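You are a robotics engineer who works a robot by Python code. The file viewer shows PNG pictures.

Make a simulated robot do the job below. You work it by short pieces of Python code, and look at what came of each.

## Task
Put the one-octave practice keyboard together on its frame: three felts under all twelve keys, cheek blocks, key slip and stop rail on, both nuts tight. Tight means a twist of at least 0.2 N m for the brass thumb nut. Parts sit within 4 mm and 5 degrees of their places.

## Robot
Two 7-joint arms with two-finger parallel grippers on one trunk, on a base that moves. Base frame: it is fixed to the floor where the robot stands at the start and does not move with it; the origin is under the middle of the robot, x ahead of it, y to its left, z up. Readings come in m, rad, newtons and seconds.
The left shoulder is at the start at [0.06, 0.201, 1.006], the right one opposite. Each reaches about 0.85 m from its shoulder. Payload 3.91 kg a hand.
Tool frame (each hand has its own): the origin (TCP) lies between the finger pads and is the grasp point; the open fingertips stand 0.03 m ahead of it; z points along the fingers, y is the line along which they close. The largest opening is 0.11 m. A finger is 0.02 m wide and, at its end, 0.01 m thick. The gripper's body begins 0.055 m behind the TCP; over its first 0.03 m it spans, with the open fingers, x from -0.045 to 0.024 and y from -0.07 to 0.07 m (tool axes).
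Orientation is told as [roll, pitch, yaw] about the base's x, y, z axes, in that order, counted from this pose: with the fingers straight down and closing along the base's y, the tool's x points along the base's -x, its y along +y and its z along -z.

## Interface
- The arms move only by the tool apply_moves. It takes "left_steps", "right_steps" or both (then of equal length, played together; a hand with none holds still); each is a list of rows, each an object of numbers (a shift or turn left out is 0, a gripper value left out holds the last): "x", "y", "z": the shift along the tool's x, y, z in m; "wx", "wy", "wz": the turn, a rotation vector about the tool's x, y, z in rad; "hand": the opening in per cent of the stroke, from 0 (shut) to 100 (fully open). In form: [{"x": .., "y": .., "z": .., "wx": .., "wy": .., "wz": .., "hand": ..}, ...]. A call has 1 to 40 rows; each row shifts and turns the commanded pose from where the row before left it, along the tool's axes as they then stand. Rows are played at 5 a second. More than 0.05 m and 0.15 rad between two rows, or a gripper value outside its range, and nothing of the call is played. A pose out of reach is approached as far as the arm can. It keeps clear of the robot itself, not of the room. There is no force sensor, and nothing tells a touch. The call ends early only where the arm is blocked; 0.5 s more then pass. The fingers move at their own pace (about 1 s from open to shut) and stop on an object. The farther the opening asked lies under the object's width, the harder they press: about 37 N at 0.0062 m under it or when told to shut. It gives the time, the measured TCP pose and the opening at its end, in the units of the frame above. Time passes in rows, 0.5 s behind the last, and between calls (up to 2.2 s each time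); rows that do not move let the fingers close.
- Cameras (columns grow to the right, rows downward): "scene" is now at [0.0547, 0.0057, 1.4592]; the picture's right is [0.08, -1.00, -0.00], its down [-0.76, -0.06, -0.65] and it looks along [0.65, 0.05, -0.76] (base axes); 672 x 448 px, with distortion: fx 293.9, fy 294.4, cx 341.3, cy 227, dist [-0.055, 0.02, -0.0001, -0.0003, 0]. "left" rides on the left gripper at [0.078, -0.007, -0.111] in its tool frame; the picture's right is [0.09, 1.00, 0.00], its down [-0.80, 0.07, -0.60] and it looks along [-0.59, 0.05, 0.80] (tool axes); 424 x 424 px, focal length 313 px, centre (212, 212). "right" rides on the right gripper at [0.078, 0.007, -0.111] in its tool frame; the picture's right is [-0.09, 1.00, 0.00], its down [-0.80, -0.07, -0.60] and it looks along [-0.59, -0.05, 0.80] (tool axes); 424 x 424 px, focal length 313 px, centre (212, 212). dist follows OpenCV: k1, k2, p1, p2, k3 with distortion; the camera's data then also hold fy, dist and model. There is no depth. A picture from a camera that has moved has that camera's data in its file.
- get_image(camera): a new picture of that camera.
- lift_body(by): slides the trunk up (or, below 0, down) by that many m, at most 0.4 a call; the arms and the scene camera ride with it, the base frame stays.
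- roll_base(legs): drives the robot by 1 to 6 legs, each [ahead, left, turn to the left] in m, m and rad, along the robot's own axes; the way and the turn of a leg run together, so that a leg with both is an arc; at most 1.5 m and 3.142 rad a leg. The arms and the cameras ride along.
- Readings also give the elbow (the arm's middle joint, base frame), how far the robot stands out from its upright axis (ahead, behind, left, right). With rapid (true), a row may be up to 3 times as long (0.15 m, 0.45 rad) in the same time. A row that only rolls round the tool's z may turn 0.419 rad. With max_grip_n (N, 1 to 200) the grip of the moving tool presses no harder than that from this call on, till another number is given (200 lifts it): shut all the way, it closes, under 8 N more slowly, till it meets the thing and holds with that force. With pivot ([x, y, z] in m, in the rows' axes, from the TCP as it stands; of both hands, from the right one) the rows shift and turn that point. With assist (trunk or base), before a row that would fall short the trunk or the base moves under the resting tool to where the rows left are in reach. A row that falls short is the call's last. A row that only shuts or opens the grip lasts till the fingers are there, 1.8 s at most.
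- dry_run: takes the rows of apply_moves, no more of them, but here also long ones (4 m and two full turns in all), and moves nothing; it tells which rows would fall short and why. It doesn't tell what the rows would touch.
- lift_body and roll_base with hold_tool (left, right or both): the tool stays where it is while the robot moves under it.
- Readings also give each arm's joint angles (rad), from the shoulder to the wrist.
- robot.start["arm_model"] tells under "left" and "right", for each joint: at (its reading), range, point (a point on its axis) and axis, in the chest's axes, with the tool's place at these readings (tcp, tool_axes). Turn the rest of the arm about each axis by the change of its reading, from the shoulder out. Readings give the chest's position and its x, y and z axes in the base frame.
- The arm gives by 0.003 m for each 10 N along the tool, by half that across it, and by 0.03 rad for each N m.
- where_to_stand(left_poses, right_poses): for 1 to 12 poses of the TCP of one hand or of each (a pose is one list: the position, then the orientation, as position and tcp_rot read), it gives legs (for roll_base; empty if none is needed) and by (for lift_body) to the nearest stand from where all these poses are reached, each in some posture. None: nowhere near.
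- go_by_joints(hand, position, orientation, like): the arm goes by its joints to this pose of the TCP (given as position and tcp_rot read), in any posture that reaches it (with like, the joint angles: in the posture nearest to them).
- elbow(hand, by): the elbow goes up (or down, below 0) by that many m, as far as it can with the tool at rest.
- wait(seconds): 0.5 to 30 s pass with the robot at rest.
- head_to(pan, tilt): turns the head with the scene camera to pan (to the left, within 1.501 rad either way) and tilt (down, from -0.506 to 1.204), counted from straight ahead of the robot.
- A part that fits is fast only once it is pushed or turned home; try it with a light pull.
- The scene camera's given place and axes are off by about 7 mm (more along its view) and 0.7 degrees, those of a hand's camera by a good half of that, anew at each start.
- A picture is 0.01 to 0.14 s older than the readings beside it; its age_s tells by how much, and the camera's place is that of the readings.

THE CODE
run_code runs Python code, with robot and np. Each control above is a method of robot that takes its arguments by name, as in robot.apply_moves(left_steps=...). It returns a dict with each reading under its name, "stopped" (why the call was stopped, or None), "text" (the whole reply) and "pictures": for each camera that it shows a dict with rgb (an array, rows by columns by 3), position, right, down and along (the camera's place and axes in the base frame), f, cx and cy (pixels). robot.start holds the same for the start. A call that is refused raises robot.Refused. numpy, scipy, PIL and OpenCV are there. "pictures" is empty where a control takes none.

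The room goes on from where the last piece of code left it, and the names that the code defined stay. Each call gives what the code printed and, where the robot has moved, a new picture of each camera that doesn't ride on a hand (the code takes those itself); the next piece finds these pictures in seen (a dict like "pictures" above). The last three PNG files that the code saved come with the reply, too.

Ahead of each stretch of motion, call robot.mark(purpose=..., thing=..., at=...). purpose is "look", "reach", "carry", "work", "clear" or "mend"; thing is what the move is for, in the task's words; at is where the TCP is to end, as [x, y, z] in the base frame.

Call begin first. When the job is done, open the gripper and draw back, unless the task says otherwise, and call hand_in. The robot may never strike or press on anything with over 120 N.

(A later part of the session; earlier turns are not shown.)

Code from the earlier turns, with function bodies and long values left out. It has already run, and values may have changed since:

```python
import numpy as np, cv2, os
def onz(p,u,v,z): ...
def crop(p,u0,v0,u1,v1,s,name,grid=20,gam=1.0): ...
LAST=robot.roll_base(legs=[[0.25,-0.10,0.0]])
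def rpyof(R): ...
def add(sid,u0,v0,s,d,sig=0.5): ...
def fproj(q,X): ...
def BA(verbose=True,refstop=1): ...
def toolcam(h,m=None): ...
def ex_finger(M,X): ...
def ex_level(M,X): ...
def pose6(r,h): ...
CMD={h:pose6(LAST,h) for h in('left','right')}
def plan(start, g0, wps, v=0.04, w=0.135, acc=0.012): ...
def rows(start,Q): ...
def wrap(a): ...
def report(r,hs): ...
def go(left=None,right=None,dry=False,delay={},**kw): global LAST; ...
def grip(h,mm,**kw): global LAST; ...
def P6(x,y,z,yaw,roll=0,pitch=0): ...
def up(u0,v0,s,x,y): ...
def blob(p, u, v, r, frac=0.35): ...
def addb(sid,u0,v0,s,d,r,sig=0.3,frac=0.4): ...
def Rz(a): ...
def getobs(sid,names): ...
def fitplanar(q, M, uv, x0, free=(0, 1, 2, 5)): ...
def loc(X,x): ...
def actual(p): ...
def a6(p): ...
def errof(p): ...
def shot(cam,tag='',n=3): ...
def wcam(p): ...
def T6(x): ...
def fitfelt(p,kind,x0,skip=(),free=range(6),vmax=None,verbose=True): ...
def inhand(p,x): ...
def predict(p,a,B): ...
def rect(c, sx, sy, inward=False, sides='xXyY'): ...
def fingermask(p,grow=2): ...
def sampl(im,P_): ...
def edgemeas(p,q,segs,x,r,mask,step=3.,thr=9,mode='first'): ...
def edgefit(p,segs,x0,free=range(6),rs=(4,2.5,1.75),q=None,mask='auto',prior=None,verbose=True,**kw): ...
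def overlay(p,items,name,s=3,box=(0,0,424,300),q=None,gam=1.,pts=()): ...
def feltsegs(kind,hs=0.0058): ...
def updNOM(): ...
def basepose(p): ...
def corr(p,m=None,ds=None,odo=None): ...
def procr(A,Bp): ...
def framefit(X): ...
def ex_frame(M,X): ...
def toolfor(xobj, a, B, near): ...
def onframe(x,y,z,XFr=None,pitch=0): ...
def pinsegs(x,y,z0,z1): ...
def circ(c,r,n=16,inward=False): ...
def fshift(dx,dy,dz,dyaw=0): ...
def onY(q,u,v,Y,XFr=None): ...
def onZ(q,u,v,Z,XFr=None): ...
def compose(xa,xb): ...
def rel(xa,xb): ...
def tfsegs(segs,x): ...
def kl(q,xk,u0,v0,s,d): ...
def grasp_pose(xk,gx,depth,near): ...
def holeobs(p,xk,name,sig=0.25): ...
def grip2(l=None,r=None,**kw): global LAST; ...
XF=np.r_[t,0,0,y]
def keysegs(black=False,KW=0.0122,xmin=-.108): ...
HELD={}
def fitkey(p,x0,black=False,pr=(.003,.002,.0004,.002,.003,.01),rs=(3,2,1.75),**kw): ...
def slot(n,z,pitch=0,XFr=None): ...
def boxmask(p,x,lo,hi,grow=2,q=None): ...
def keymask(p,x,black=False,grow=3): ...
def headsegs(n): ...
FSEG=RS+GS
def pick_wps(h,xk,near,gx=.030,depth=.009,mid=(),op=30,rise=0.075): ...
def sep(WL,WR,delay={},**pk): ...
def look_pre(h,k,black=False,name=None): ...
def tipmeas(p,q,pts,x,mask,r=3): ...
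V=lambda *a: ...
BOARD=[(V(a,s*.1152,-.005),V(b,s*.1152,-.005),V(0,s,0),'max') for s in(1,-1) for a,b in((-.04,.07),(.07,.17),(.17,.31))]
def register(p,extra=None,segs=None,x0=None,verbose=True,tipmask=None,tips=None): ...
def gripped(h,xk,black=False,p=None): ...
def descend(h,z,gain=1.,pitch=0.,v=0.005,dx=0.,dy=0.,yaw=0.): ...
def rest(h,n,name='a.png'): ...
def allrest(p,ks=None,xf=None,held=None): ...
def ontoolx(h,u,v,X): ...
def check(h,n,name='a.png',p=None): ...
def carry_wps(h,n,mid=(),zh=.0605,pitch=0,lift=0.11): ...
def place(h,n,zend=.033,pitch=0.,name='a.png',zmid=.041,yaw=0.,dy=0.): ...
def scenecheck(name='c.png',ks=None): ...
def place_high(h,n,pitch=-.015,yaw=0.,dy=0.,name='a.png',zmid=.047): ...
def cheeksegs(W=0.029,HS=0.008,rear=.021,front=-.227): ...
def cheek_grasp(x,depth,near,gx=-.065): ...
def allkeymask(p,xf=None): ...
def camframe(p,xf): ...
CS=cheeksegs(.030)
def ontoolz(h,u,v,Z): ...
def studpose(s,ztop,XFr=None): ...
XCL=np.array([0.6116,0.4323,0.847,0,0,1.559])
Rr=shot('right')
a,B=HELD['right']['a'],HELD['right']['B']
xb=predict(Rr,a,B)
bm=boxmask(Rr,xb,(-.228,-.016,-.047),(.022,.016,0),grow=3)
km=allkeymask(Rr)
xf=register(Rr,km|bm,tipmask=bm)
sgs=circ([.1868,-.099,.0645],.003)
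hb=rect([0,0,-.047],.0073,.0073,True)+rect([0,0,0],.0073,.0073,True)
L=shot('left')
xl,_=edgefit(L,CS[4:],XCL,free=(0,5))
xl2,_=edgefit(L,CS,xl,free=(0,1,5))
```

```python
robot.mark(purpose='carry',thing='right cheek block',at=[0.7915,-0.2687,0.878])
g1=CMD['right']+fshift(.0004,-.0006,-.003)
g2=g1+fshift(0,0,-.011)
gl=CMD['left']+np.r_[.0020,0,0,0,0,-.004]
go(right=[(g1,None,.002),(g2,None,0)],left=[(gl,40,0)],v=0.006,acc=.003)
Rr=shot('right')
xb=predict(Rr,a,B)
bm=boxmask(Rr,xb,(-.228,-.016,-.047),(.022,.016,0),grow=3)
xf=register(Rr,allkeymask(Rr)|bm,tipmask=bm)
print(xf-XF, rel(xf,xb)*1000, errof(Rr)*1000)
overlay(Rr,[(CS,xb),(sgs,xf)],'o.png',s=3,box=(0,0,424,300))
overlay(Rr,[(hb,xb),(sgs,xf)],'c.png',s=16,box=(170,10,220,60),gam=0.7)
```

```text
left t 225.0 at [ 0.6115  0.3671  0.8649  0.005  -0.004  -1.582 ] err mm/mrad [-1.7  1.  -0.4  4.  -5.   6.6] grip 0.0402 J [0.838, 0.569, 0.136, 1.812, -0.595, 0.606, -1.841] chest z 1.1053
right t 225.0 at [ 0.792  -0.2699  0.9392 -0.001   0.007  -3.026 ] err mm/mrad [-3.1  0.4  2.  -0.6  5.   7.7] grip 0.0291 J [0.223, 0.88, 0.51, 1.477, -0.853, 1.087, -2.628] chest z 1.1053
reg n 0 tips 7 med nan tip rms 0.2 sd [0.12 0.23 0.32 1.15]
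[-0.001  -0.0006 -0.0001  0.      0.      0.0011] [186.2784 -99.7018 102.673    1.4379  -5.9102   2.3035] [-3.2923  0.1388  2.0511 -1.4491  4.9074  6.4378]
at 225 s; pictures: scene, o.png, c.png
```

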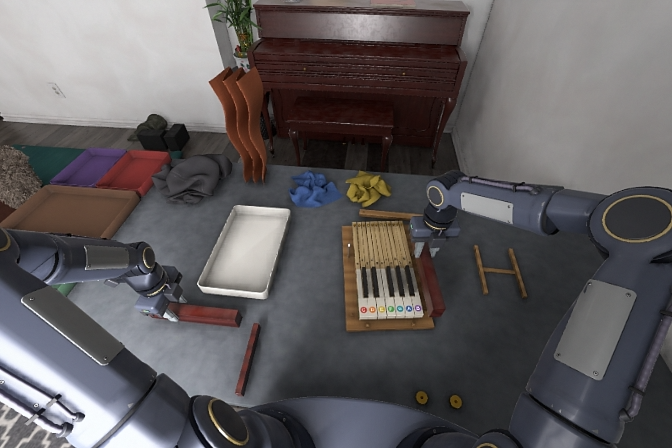

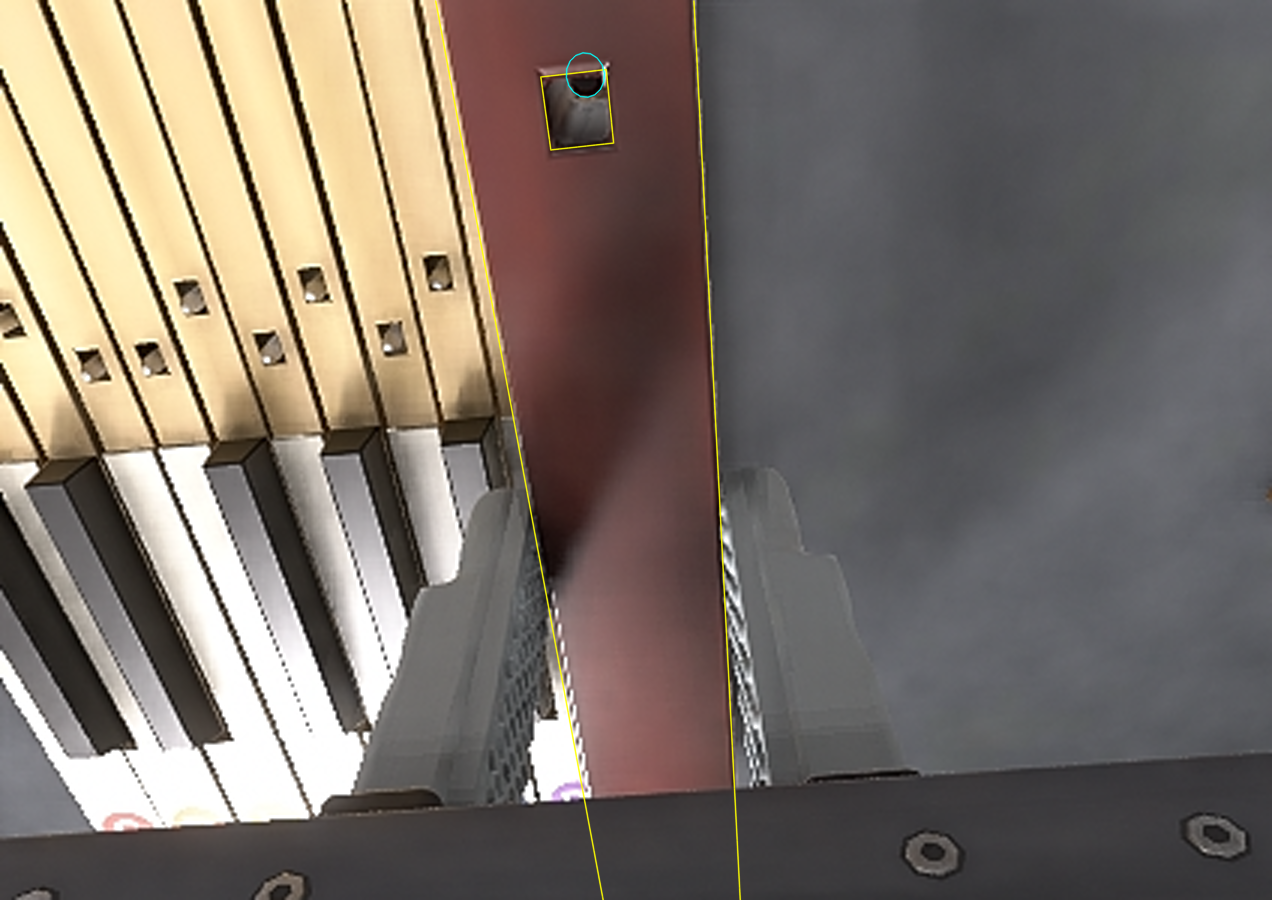

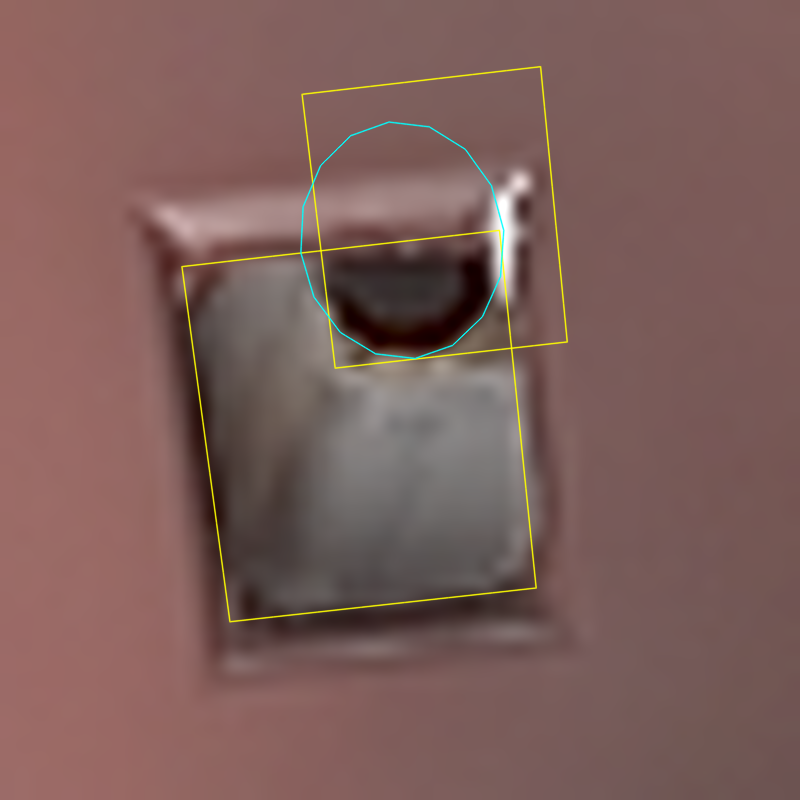

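```python
def tgt_cmd(h,p,xf,xrel,gain=0.7,zgain=1.0):
    # command that brings the held part to xrel (frame coords)
    a_,B_=HELD[h]['a'],HELD[h]['B']
    want=toolfor(compose(xf,np.array(xrel,float)),a_,B_,CMD[h][5])
    cur=a6(p); cur[5]=CMD[h][5]+wrap(cur[5]-CMD[h][5])
    d=want-cur; g=np.r_[gain,gain,zgain,gain,gain,gain]
    return p['cmd']+d*g,d
g,d=tgt_cmd('right',Rr,xf,[.1868,-.099,.053,0,0,0])
print(d*1000)
g1=g.copy(); g1[2]=CMD['right'][2]-.008
go(right=[(g1,None,.004),(g,None,0)],left=[(CMD['left'],0,0)],v=0.012,acc=.004)
Rr=shot('right');L=shot('left')
xb=predict(Rr,a,B)
bm=boxmask(Rr,xb,(-.228,-.016,-.047),(.022,.016,0),grow=3)
xf=register(Rr,allkeymask(Rr)|bm,tipmask=bm)
print(xf-XF, rel(xf,xb)*1000, errof(Rr)*1000)
overlay(Rr,[(CS,xb),(sgs,xf)],'o.png',s=3,box=(0,0,424,300))
crop(L,0,0,424,300,3,'c.png')
```

```text
[  0.5283   0.9453 -49.2883   1.4491  -5.9074  -2.302 ]
left t 226.6 at [ 0.6114  0.3667  0.865   0.003  -0.002  -1.582 ] err mm/mrad [-1.8  0.6 -0.3  2.  -3.   6.6] grip 0.0296 J [0.834, 0.569, 0.134, 1.812, -0.599, 0.606, -1.838] chest z 1.1053
right t 226.6 at [ 0.794  -0.2679  0.8892 -0.002  -0.007  -3.028 ] err mm/mrad [-1.5  1.7  1.3 -2.6 -4.9  7.3] grip 0.0291 J [0.225, 0.976, 0.463, 1.468, -0.901, 1.011, -2.604] chest z 1.1053
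reg n 0 tips 7 med nan tip rms 0.1 sd [0.08 0.17 0.18 0.97]
[-0.0008  0.0013 -0.0003  0.      0.     -0.0013] [186.891  -99.265   52.2852   1.0028   7.1891   3.2496] [-2.8773  1.5355  1.6132 -2.0035 -4.0558  6.528 ]
at 227 s; pictures: scene, o.png, c.png
```

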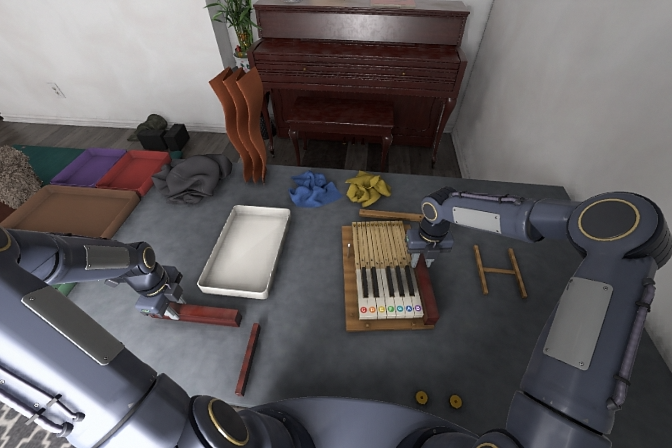

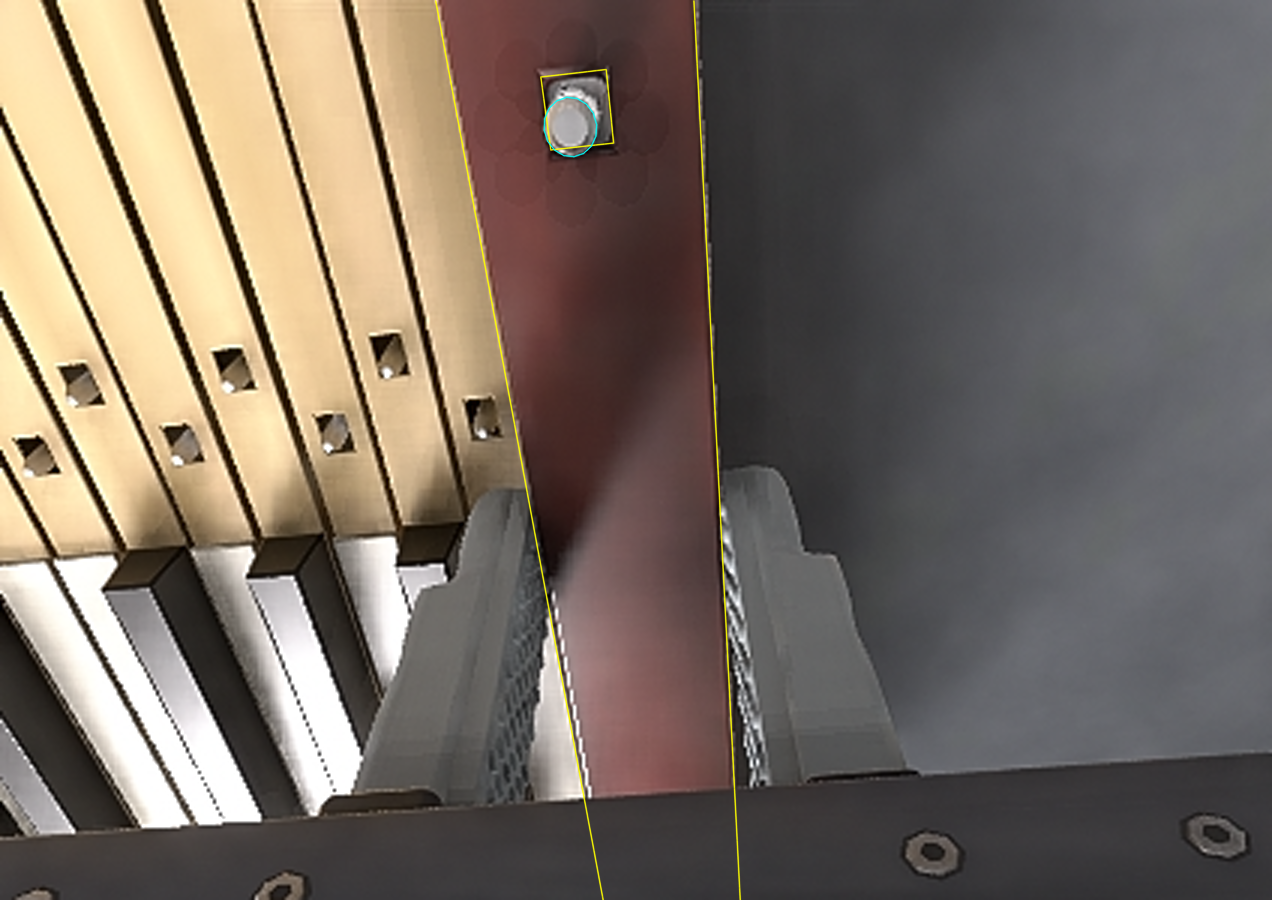

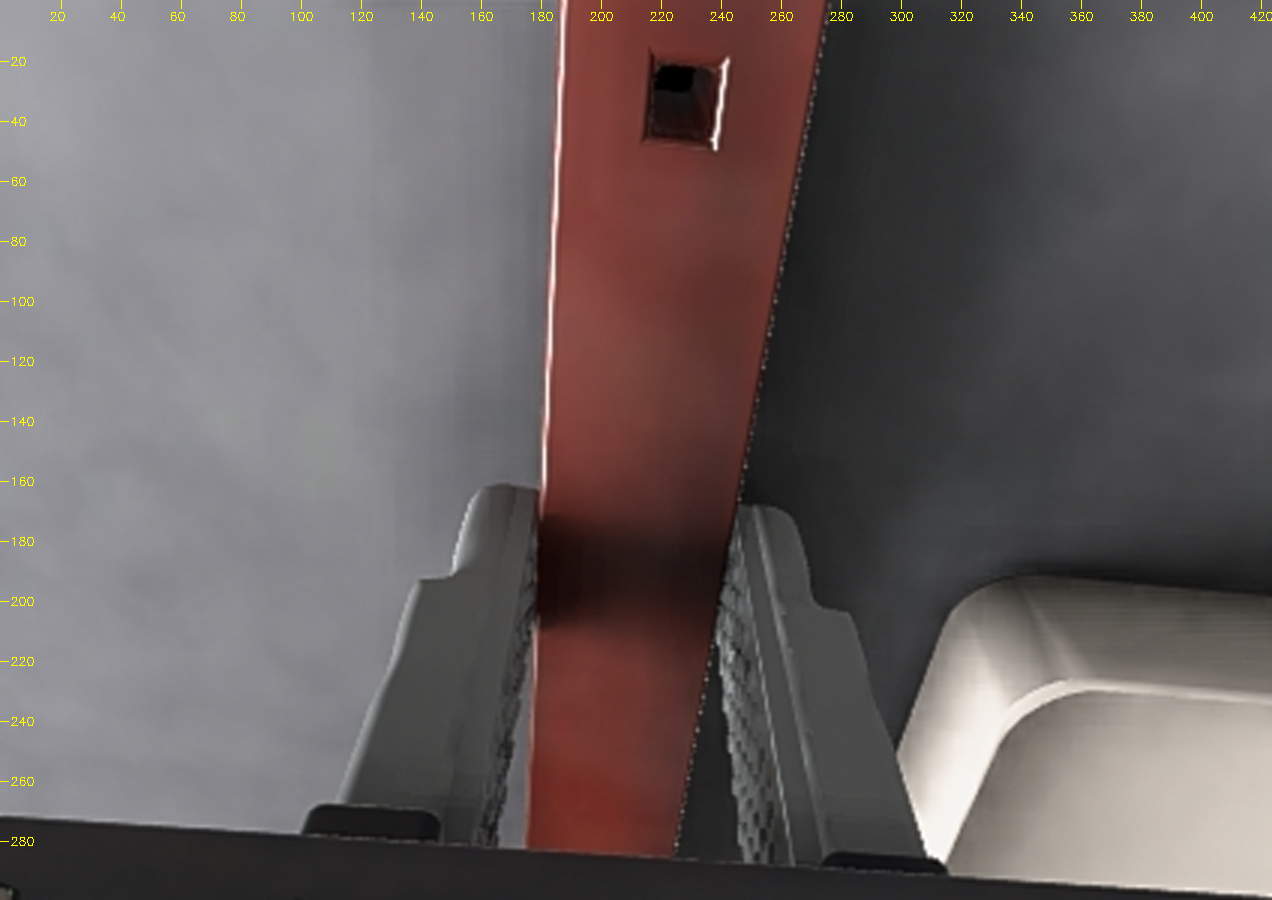

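```python
g,d=tgt_cmd('right',Rr,xf,[.1868,-.099,.042,0,0.004,0.001],gain=0.7)
print(d*1000)
robot.mark(purpose='carry',thing='right cheek block',at=list(np.round(g[:3],4)))
go(right=[(g,None,0)],v=0.004,acc=.002)
Rr=shot('right')
xb=predict(Rr,a,B)
bm=boxmask(Rr,xb,(-.228,-.016,-.047),(.022,.016,0),grow=3)
xf=register(Rr,allkeymask(Rr)|bm,tipmask=bm)
print(xf-XF, rel(xf,xb)*1000, errof(Rr)*1000)
overlay(Rr,[(CS,xb),(sgs,xf)],'o.png',s=3,box=(0,0,424,300))
sc=shot('scene')
crop(sc,330,200,470,340,8,'c.png',gam=0.7)
```

```text
[ -0.2022   0.4099 -10.4911   0.9967   3.191   -2.2486]
right t 228.1 at [ 0.7929 -0.2693  0.8797 -0.004  -0.006  -3.034 ] err mm/mrad [-2.5  0.   2.3 -5.3 -6.1  2.9] grip 0.0291 J [0.227, 0.99, 0.454, 1.47, -0.911, 0.991, -2.595] chest z 1.1054
reg n 0 tips 6 med nan tip rms 0.17 sd [0.1  0.2  0.2  1.15]
[-0.0008 -0.0004 -0.0003  0.      0.     -0.0001] [186.8668 -99.5323  43.1949   3.4126   6.2091  -3.2373] [-2.6555 -0.2126  2.9758 -5.1129 -5.3141  2.8837]
at 228 s; pictures: scene, o.png, c.png
```

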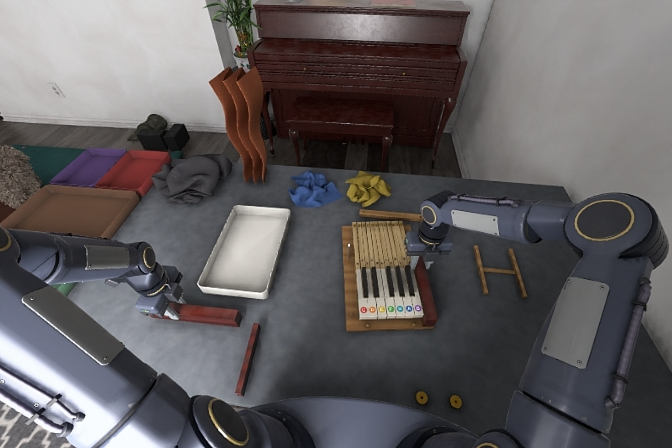

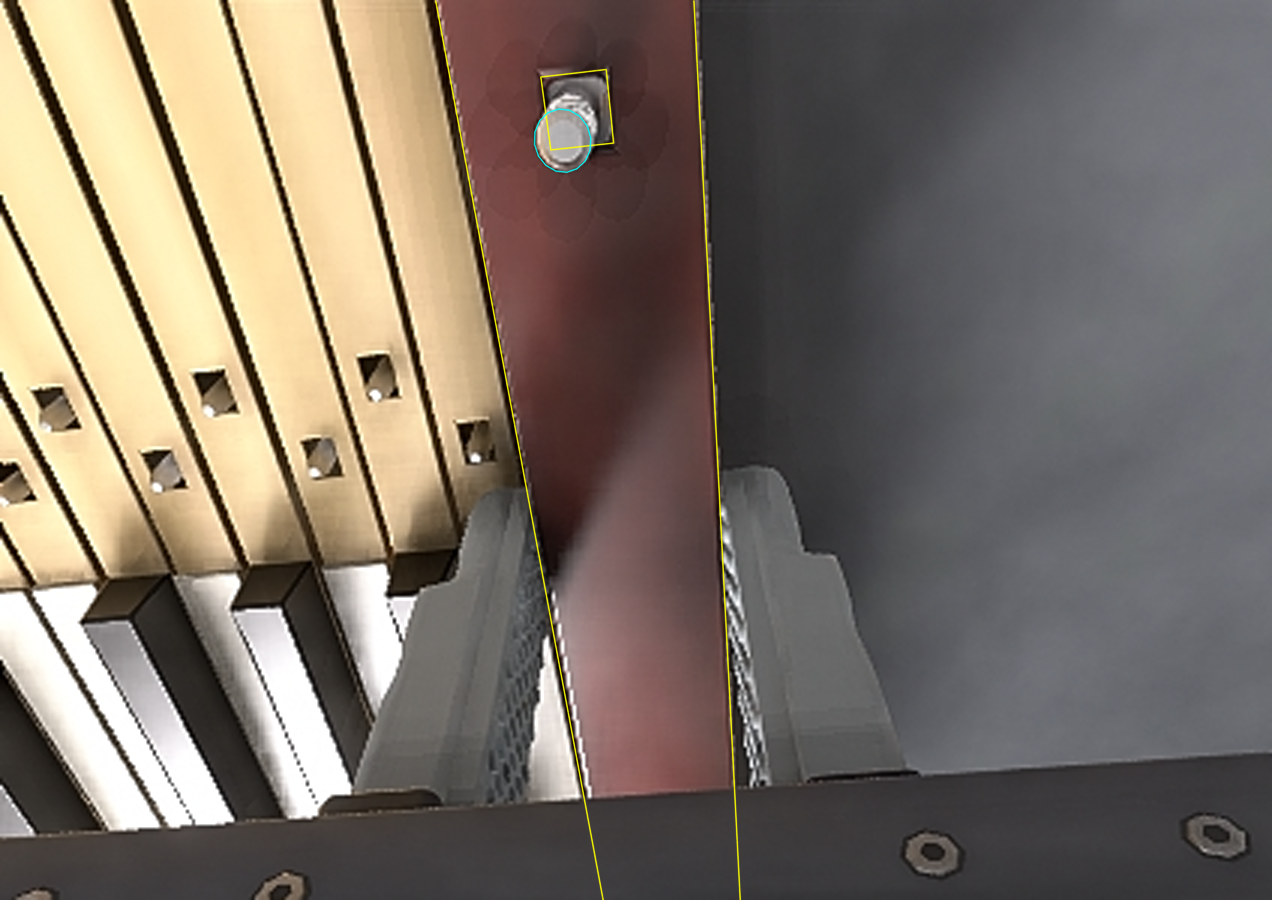

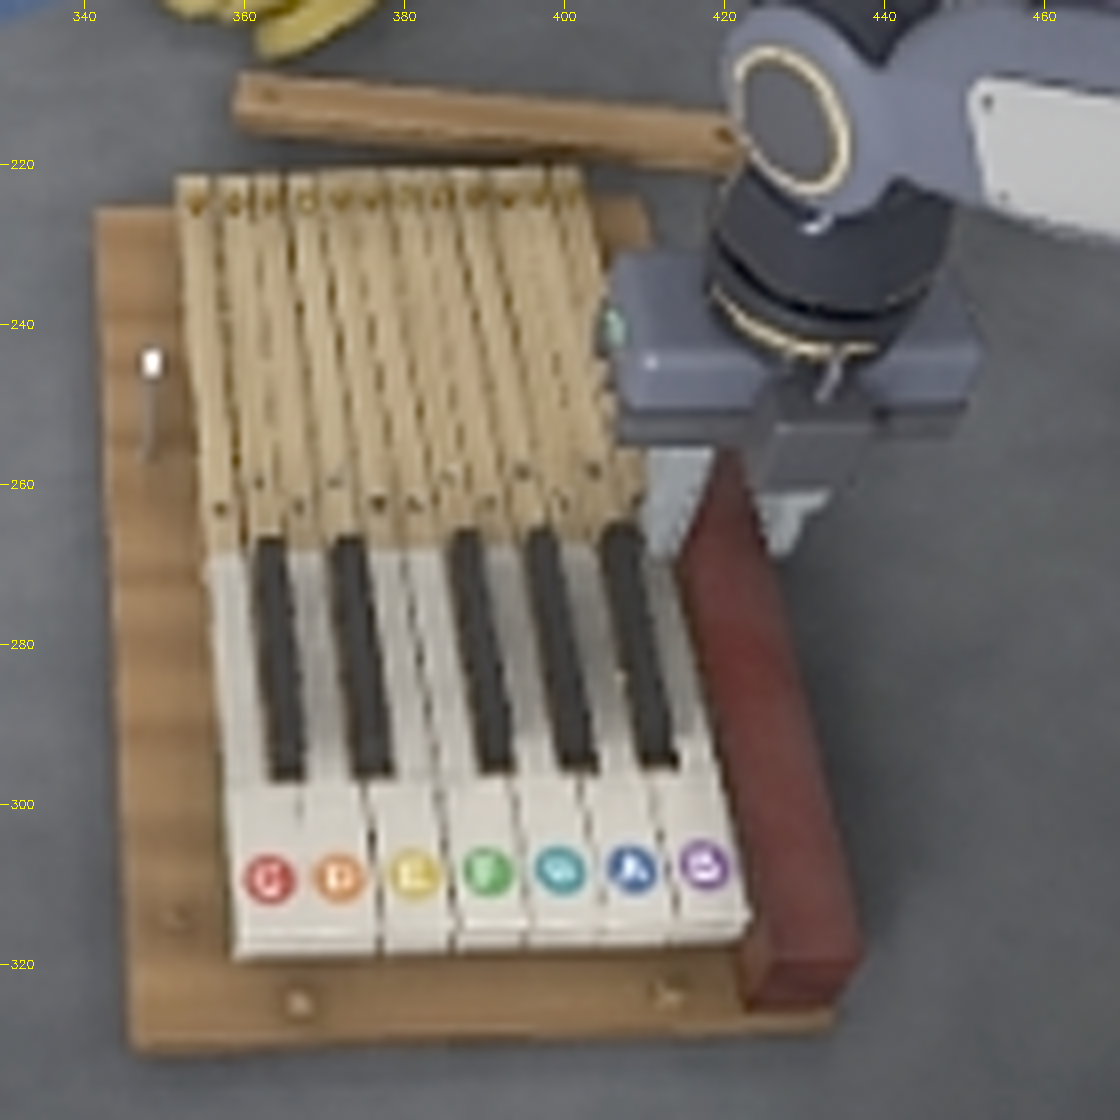

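```python
c0=CMD['right'].copy()
g=c0+np.r_[0,0,-.005,0,0.006,0.002]
robot.mark(purpose='work',thing='right cheek block',at=[0.793,-0.269,0.878])
go(right=[(g,None,0)],v=0.003,acc=.002)
Rr=shot('right')
xb=predict(Rr,a,B)
bm=boxmask(Rr,xb,(-.228,-.016,-.047),(.022,.016,0),grow=3)
xf=register(Rr,allkeymask(Rr)|bm,tipmask=bm)
print(xf-XF, rel(xf,xb)*1000, errof(Rr)*1000)
overlay(Rr,[(CS,xb),(sgs,xf)],'o.png',s=3,box=(0,0,424,300))
sc=shot('scene')
crop(sc,330,200,470,340,8,'c.png',gam=0.7)
```

```text
right t 229.0 at [ 0.7928 -0.2688  0.8796 -0.005  -0.007  -3.031 ] err mm/mrad [ -2.6   0.5   7.2  -6.3 -13.1   3.9] grip 0.0296 J [0.229, 0.995, 0.452, 1.464, -0.909, 0.991, -2.599] chest z 1.1065
reg n 0 tips 6 med nan tip rms 0.12 sd [0.09 0.19 0.19 1.04]
[-0.0015  0.0006  0.0005  0.      0.      0.    ] [186.4651 -99.4643  41.4786   5.2069   8.3871  -1.4344] [ -3.7558   0.6786   7.1682  -6.9031 -13.4955   2.7801]
at 229 s; pictures: scene, o.png, c.png
```

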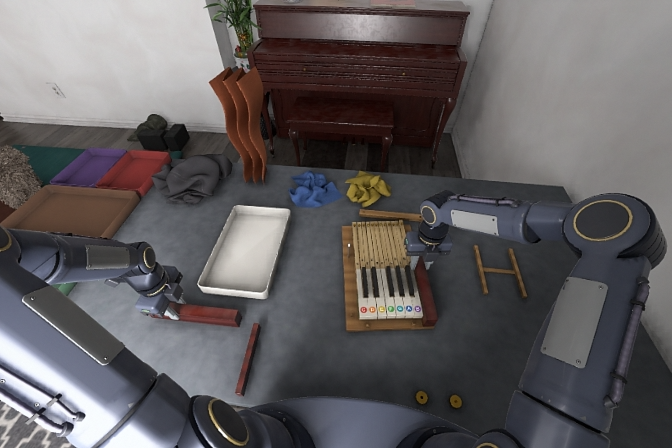

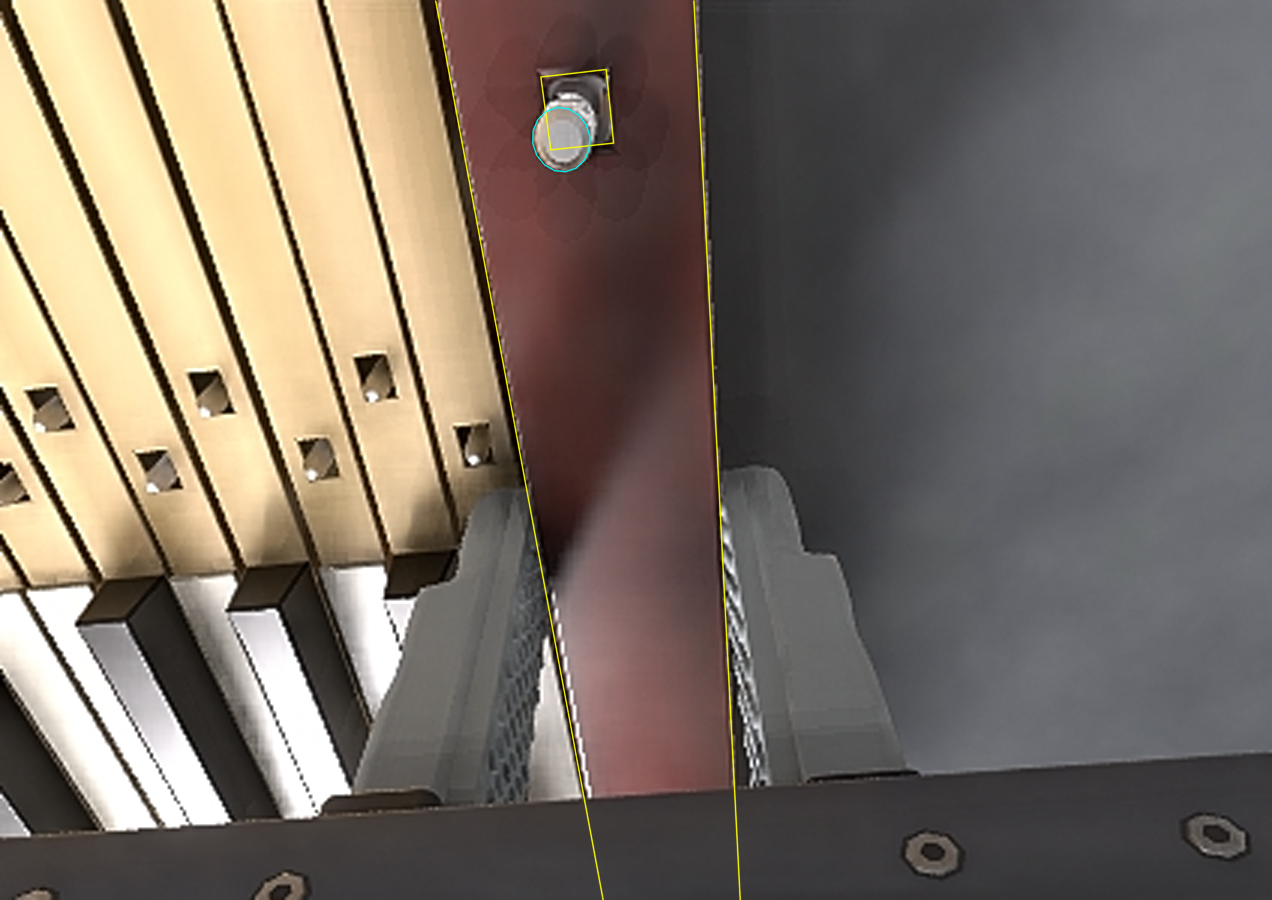

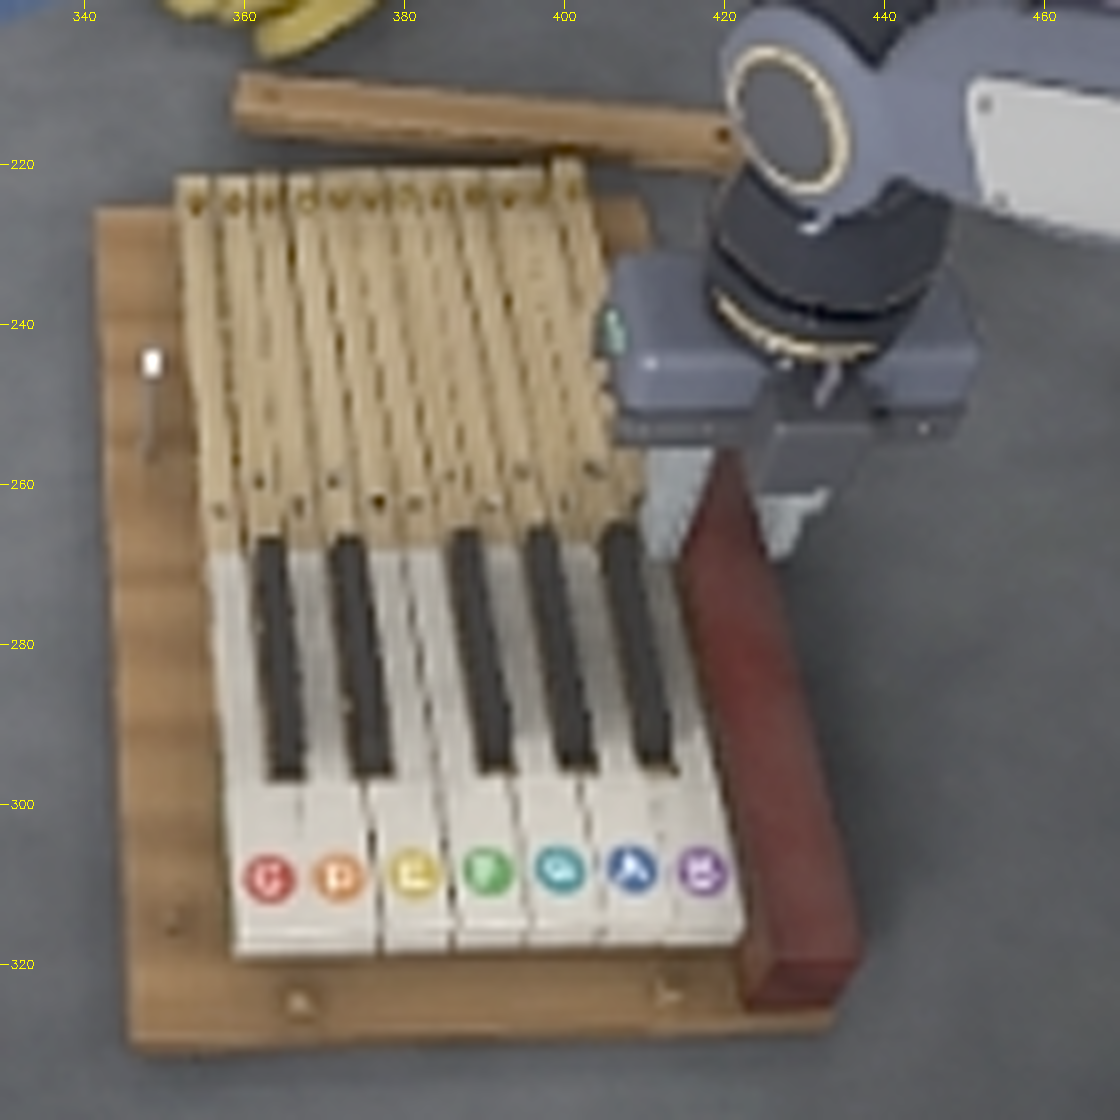

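```python
print(LAST['text'])
sc=shot('scene'); q=corr(sc)
for z in(1.3,1.25,1.2,1.15,1.1,1.0,0.9,0.8): print(z,onz(q,345,397,z))
print({k:v for k,v in robot.start.items() if k not in('pictures','text','arm_model')})
```

```text
t: 229.0
left_position: [0.6113, 0.3669, 0.865]
left_tcp_rot: [0.003, 0.001, -1.582]
left_grip_width: 0.0296
left_joint angles: [0.831, 0.571, 0.131, 1.812, -0.602, 0.606, -1.834]
left_elbow: [0.4359, 0.3214, 1.3274]
right_position: [0.7928, -0.2688, 0.8796]
right_tcp_rot: [-0.005, -0.007, -3.031]
right_grip_width: 0.0296
right_joint angles: [0.229, 0.995, 0.452, 1.464, -0.909, 0.991, -2.599]
right_elbow: [0.5861, -0.4291, 1.2596]
right joints allow a turn about the tool's z of: [6.283, -0.524]
trunk travel left (down, up): [-0.55, 0.04]
robot x, y, heading: [0.2512, -0.1028, -0.003]
stands out: [0.645, 0.287, 0.575, 0.403]
chest position: [0.2532, -0.102, 1.1065]
chest axes: [[1.0, -0.0045, -0.0015], [0.0045, 1.0, -0.0009], [0.0015, 0.0009, 1.0]]
head pan, tilt: [0.08, 0.86]
1.3 [ 0.3633 -0.0847  1.3   ]
1.25 [ 0.3724 -0.0846  1.25  ]
1.2 [ 0.3815 -0.0845  1.2   ]
1.15 [ 0.3906 -0.0843  1.15  ]
1.1 [ 0.3997 -0.0842  1.1   ]
1.0 [ 0.4179 -0.0839  1.    ]
0.9 [ 0.4361 -0.0836  0.9   ]
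0.8 [ 0.4543 -0.0834  0.8   ]
{'stopped': None, 't': 0.0, 'left_position': [0.4454, 0.0145, 1.0867], 'left_tcp_rot': [-0.001, 0.002, 0.0], 'left_grip_width': 0.1097, 'left_joint angles': [-0.667, 0.532, -0.075, 1.319, -0.25, 1.496, 0.642], 'left_elbow': [0.194, 0.2035, 1.3151], 'right_position': [0.3404, -0.2884, 1.0787], 'right_tcp_rot': [0.002, 0.001, -0.001], 'right_grip_width': 0.1102, 'right_joint angles': [-0.234, -0.087, -0.166, 1.805, -0.367, 1.457, 0.117], 'right_elbow': [0.0302, -0.3241, 1.3178], 'trunk travel left (down, up)': [-0.45, 0.14], 'robot x, y, heading': [0.0003, 0.0002, 0.002], 'stands out': [0.498, 0.287, 0.298, 0.389], 'chest position': [0.0013, -0.0011, 1.0057], 'chest axes': [[1.0, 0.0, -0.0014], [0.0, 1.0, 0.0007], [0.0014, -0.0007, 1.0]], 'head pan, tilt': [0.08, 0.86]}
at 229 s; pictures: none, as the robot has not moved
```

```python
def dry(h,poses,mm=0):
    Q=[np.r_[p,mm] for p in poses]
    r=robot.dry_run(**{h+'_steps':rows(CMD[h],Q)}); return r
for z in(1.0,0.9,0.85,0.8,0.75,0.7):
    ps=[np.r_[0.65,0.35,z,0,0,-1.58],np.r_[0.55,0.15,z,0,0,-1.58]]
    Rt=np.array([[0,0,1],[1,0,0],[0,-1,0]]).T*1.0  # columns: x up, y, z=-y
    Rt=np.c_[[0,0,1],[-1,0,0],[0,-1,0]].astype(float)
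    if np.linalg.det(Rt)<0: Rt[:,1]*=-1
    rp=rpyof(Rt)
    ps.append(np.r_[0.55,-0.05,z,rp])
    for x in np.arange(0.52,0.24,-0.02): ps.append(np.r_[x,-0.08,z,rp])
    r=dry('left',ps); print(z,r['text'],'\n')
```

```text
solution.py:74: UserWarning: Gimbal lock detected. Setting third angle to zero since it is not possible to uniquely determine all angles.
1.0 left hand would fall short: row 3, 4, 5, 6, 7, 8, 9, 10, 11, 12, 13, 14, 15, 16, 17, 18 (row 3: joint 4 at its end (1 is at the shoulder); short by 0.152 m and 2.356 rad; no clear posture reaches the last pose from here; it does with the base 0.071 m ahead and -0.071 to the left; with assist the robot looks for a place from which the rows are in reach) 

0.9 left hand would fall short: row 3, 4, 5, 6, 7, 8, 9, 10, 11, 12, 13, 14, 15, 16, 17, 18 (row 3: joint 4 at its end (1 is at the shoulder); short by 0.161 m and 2.513 rad; no clear posture reaches the last pose from here; it does with the base 0.0 m ahead and -0.1 to the left and the trunk moved by -0.3; with assist the robot looks for a place from which the rows are in reach) 

0.85 left hand would fall short: row 3, 4, 5, 6, 7, 8, 9, 10, 11, 12, 13, 14, 15, 16, 17, 18 (row 3: joint 4 at its end (1 is at the shoulder); short by 0.143 m and 2.251 rad; no clear posture reaches the last pose from here; it does with the base -0.2 m ahead and 0.0 to the left and the trunk moved by -0.15; with assist the robot looks for a place from which the rows are in reach) 

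0.8 left hand would fall short: row 3, 4, 5, 6, 7, 8, 9, 10, 11, 12, 13, 14, 15, 16, 17, 18 (row 3: the arm would meet the robot's body; short by 0.157 m and 2.461 rad; no clear posture reaches the last pose from here; it does with the base -0.141 m ahead and -0.141 to the left; it does with the tool turned by [-0.367, 0.0, 0.367] rad about the base axes; with assist the robot looks for a place from which the rows are in reach) 

0.75 left hand would fall short: row 3, 4, 5, 6, 7, 8, 9, 10, 11, 12, 13, 14, 15, 16, 17, 18 (row 3: the arm would meet the robot's body; short by 0.166 m and 2.601 rad; another posture of the arm reaches the last pose; with assist the robot looks for a place from which the rows are in reach) 

0.7 left hand would fall short: row 3, 4, 5, 6, 7, 8, 9, 10, 11, 12, 13, 14, 15, 16, 17, 18 (row 3: the arm would meet the robot's body; short by 0.166 m and 2.601 rad; another posture of the arm reaches the last pose; with assist the robot looks for a place from which the rows are in reach)
at 229 s; pictures: scene
```

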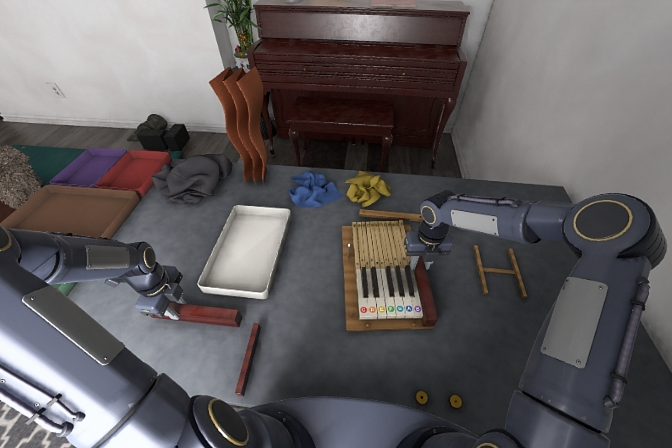

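```python
import warnings; warnings.filterwarnings('ignore')
def tst(h,pos,Rt):
    r=dry(h,[np.r_[0.65,0.35,pos[2],0,0,-1.58],np.r_[pos,rpyof(Rt)]])
    t=r['text']
    return 'OK' if ('another posture' in t or 'fall short' not in t) else 'no'
# tool pointing to -y, a bit backwards; camera ahead / up / down
for nm,xax in(('camup',[0,0,1]),('camdown',[0,0,-1]),('camfwd',[1,0,0])):
    zax=np.array([0,-1,0.]); xax=np.array(xax,float); Rt=np.c_[xax,np.cross(zax,xax),zax]
    for x in(0.34,0.28,0.22):
        print(nm,x,[(z,tst('left',[x,-0.08,z],Rt)) for z in(0.74,0.77,0.80,0.83,0.86,0.89)])
```

```text
camup 0.34 [(0.74, 'OK'), (0.77, 'no'), (0.8, 'no'), (0.83, 'no'), (0.86, 'no'), (0.89, 'no')]
camup 0.28 [(0.74, 'OK'), (0.77, 'no'), (0.8, 'no'), (0.83, 'no'), (0.86, 'no'), (0.89, 'no')]
camup 0.22 [(0.74, 'OK'), (0.77, 'no'), (0.8, 'no'), (0.83, 'no'), (0.86, 'no'), (0.89, 'no')]
camdown 0.34 [(0.74, 'OK'), (0.77, 'OK'), (0.8, 'OK'), (0.83, 'no'), (0.86, 'no'), (0.89, 'no')]
camdown 0.28 [(0.74, 'OK'), (0.77, 'OK'), (0.8, 'OK'), (0.83, 'no'), (0.86, 'no'), (0.89, 'no')]
camdown 0.22 [(0.74, 'OK'), (0.77, 'OK'), (0.8, 'OK'), (0.83, 'no'), (0.86, 'no'), (0.89, 'no')]
camfwd 0.34 [(0.74, 'OK'), (0.77, 'OK'), (0.8, 'no'), (0.83, 'no'), (0.86, 'no'), (0.89, 'no')]
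camfwd 0.28 [(0.74, 'OK'), (0.77, 'OK'), (0.8, 'no'), (0.83, 'no'), (0.86, 'no'), (0.89, 'no')]
camfwd 0.22 [(0.74, 'OK'), (0.77, 'OK'), (0.8, 'no'), (0.83, 'no'), (0.86, 'no'), (0.89, 'no')]
at 229 s; pictures: scene
```

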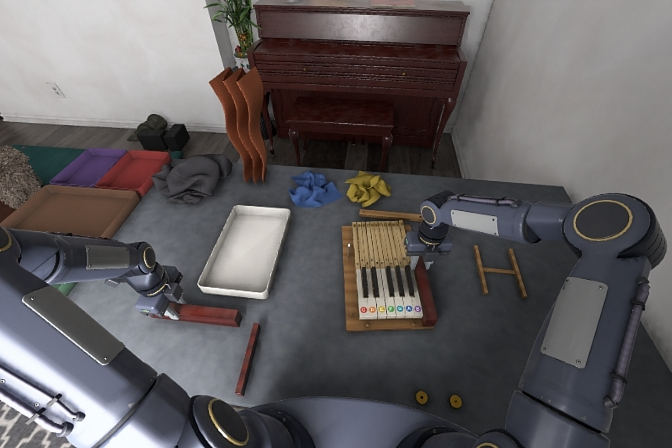

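```python
L=shot('left')
xl,_=edgefit(L,CS,xl2,free=(0,1,5))
aL,BL=inhand(L,xl); print(aL*1000,BL)
xl3,_=edgefit(L,cheeksegs(W=.0296,HS=.0082),xl,free=(0,1,2,5))
print(inhand(L,xl3))
overlay(L,[(CS,xl)],'o.png',s=8,box=(160,0,300,140),gam=0.7)
crop(L,205,8,255,58,20,'c.png',grid=5,gam=0.5)
print(errof(L)*1000)
```

```text
fit [0.6126 0.433  0.847  0.     0.     1.554 ] n 178 med|e| 0.47 inl 0.51 sd [0.04 0.05 0.72]
[65.8455  0.597  18.0333] [[ 1.      0.0057  0.001 ]
 [ 0.0057 -1.      0.0017]
 [ 0.001  -0.0017 -1.    ]]
fit [0.613  0.4328 0.8452 0.     0.     1.5532] n 184 med|e| 0.22 inl 0.76 sd [0.02 0.05 0.15 0.54]
(array([0.0656, 0.001 , 0.0198]), array([[ 1.    ,  0.0065,  0.001 ],
       [ 0.0065, -1.    ,  0.0017],
       [ 0.001 , -0.0017, -1.    ]]))
[-2.0329  1.0463 -0.3305  0.7094 -0.0461  6.6762]
at 229 s; pictures: o.png, c.png
```

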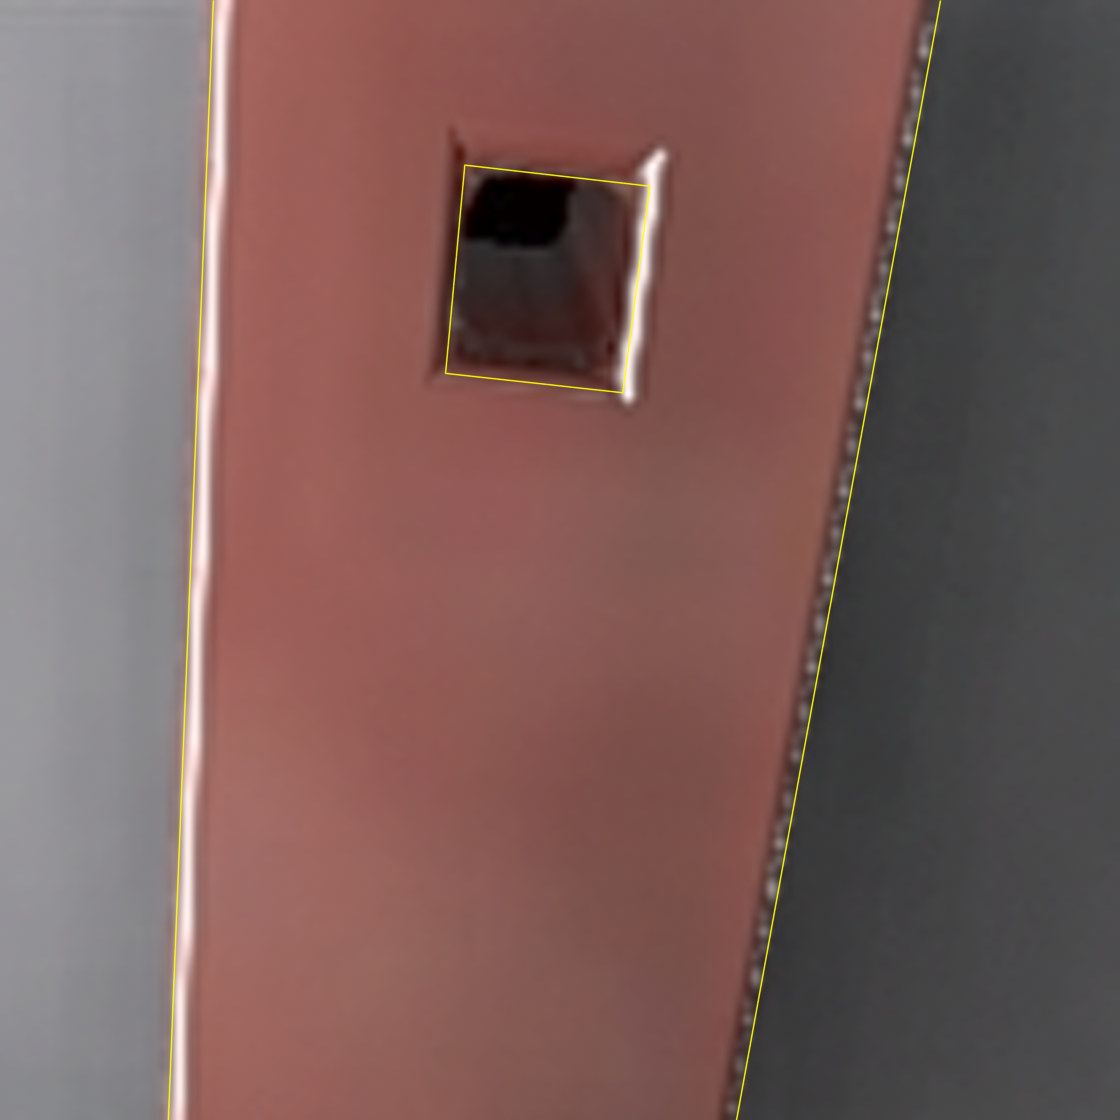

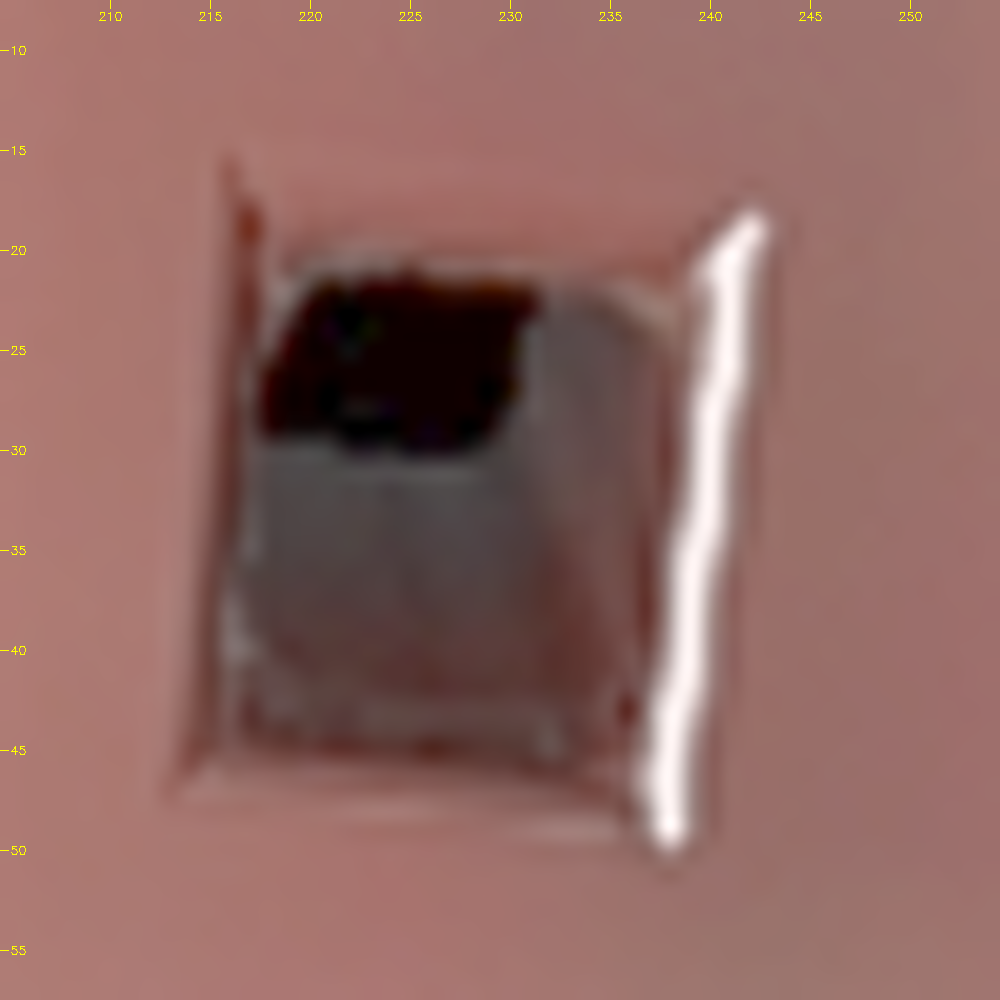

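```python
cs=np.array([ontoolz('left',u,v,0.0185) for u,v in((215.7,15.3),(242.6,18.2),(238.2,50.2),(212.7,47.3))]); print(cs*1000,cs.mean(0)*1000)
HELD['left']={'a':cs.mean(0),'B':BL}
robot.mark(purpose='clear',thing='right cheek block',at=[0.793,-0.269,0.88])
g=c0+np.r_[0,0,.0005,0,-.002,0.002]
go(right=[(g,None,0)],v=0.006,acc=.006)
grip('right',33.5)
Rr=shot('right'); crop(Rr,0,0,424,300,3,'c.png')
```

```text
[[71.1765 -4.1596 18.5   ]
 [71.1787  5.1053 18.5   ]
 [61.2665  4.9887 18.5   ]
 [61.3575 -4.2756 18.5   ]] [66.2448  0.4147 18.5   ]
right t 230.0 at [ 0.7925 -0.2684  0.8806 -0.001  -0.002  -3.03  ] err mm/mrad [-2.9  0.9  2.7 -2.3 -0.1  4.9] grip 0.0295 J [0.227, 0.988, 0.45, 1.473, -0.913, 0.984, -2.592] chest z 1.1047
right t 231.0 at [ 0.7927 -0.2689  0.8806  0.     -0.002  -3.032 ] err mm/mrad [-2.7  0.4  2.7 -1.3 -0.1  2.9] grip 0.0334 J [0.225, 0.99, 0.45, 1.47, -0.913, 0.988, -2.594] chest z 1.1048
at 231 s; pictures: scene, c.png
```

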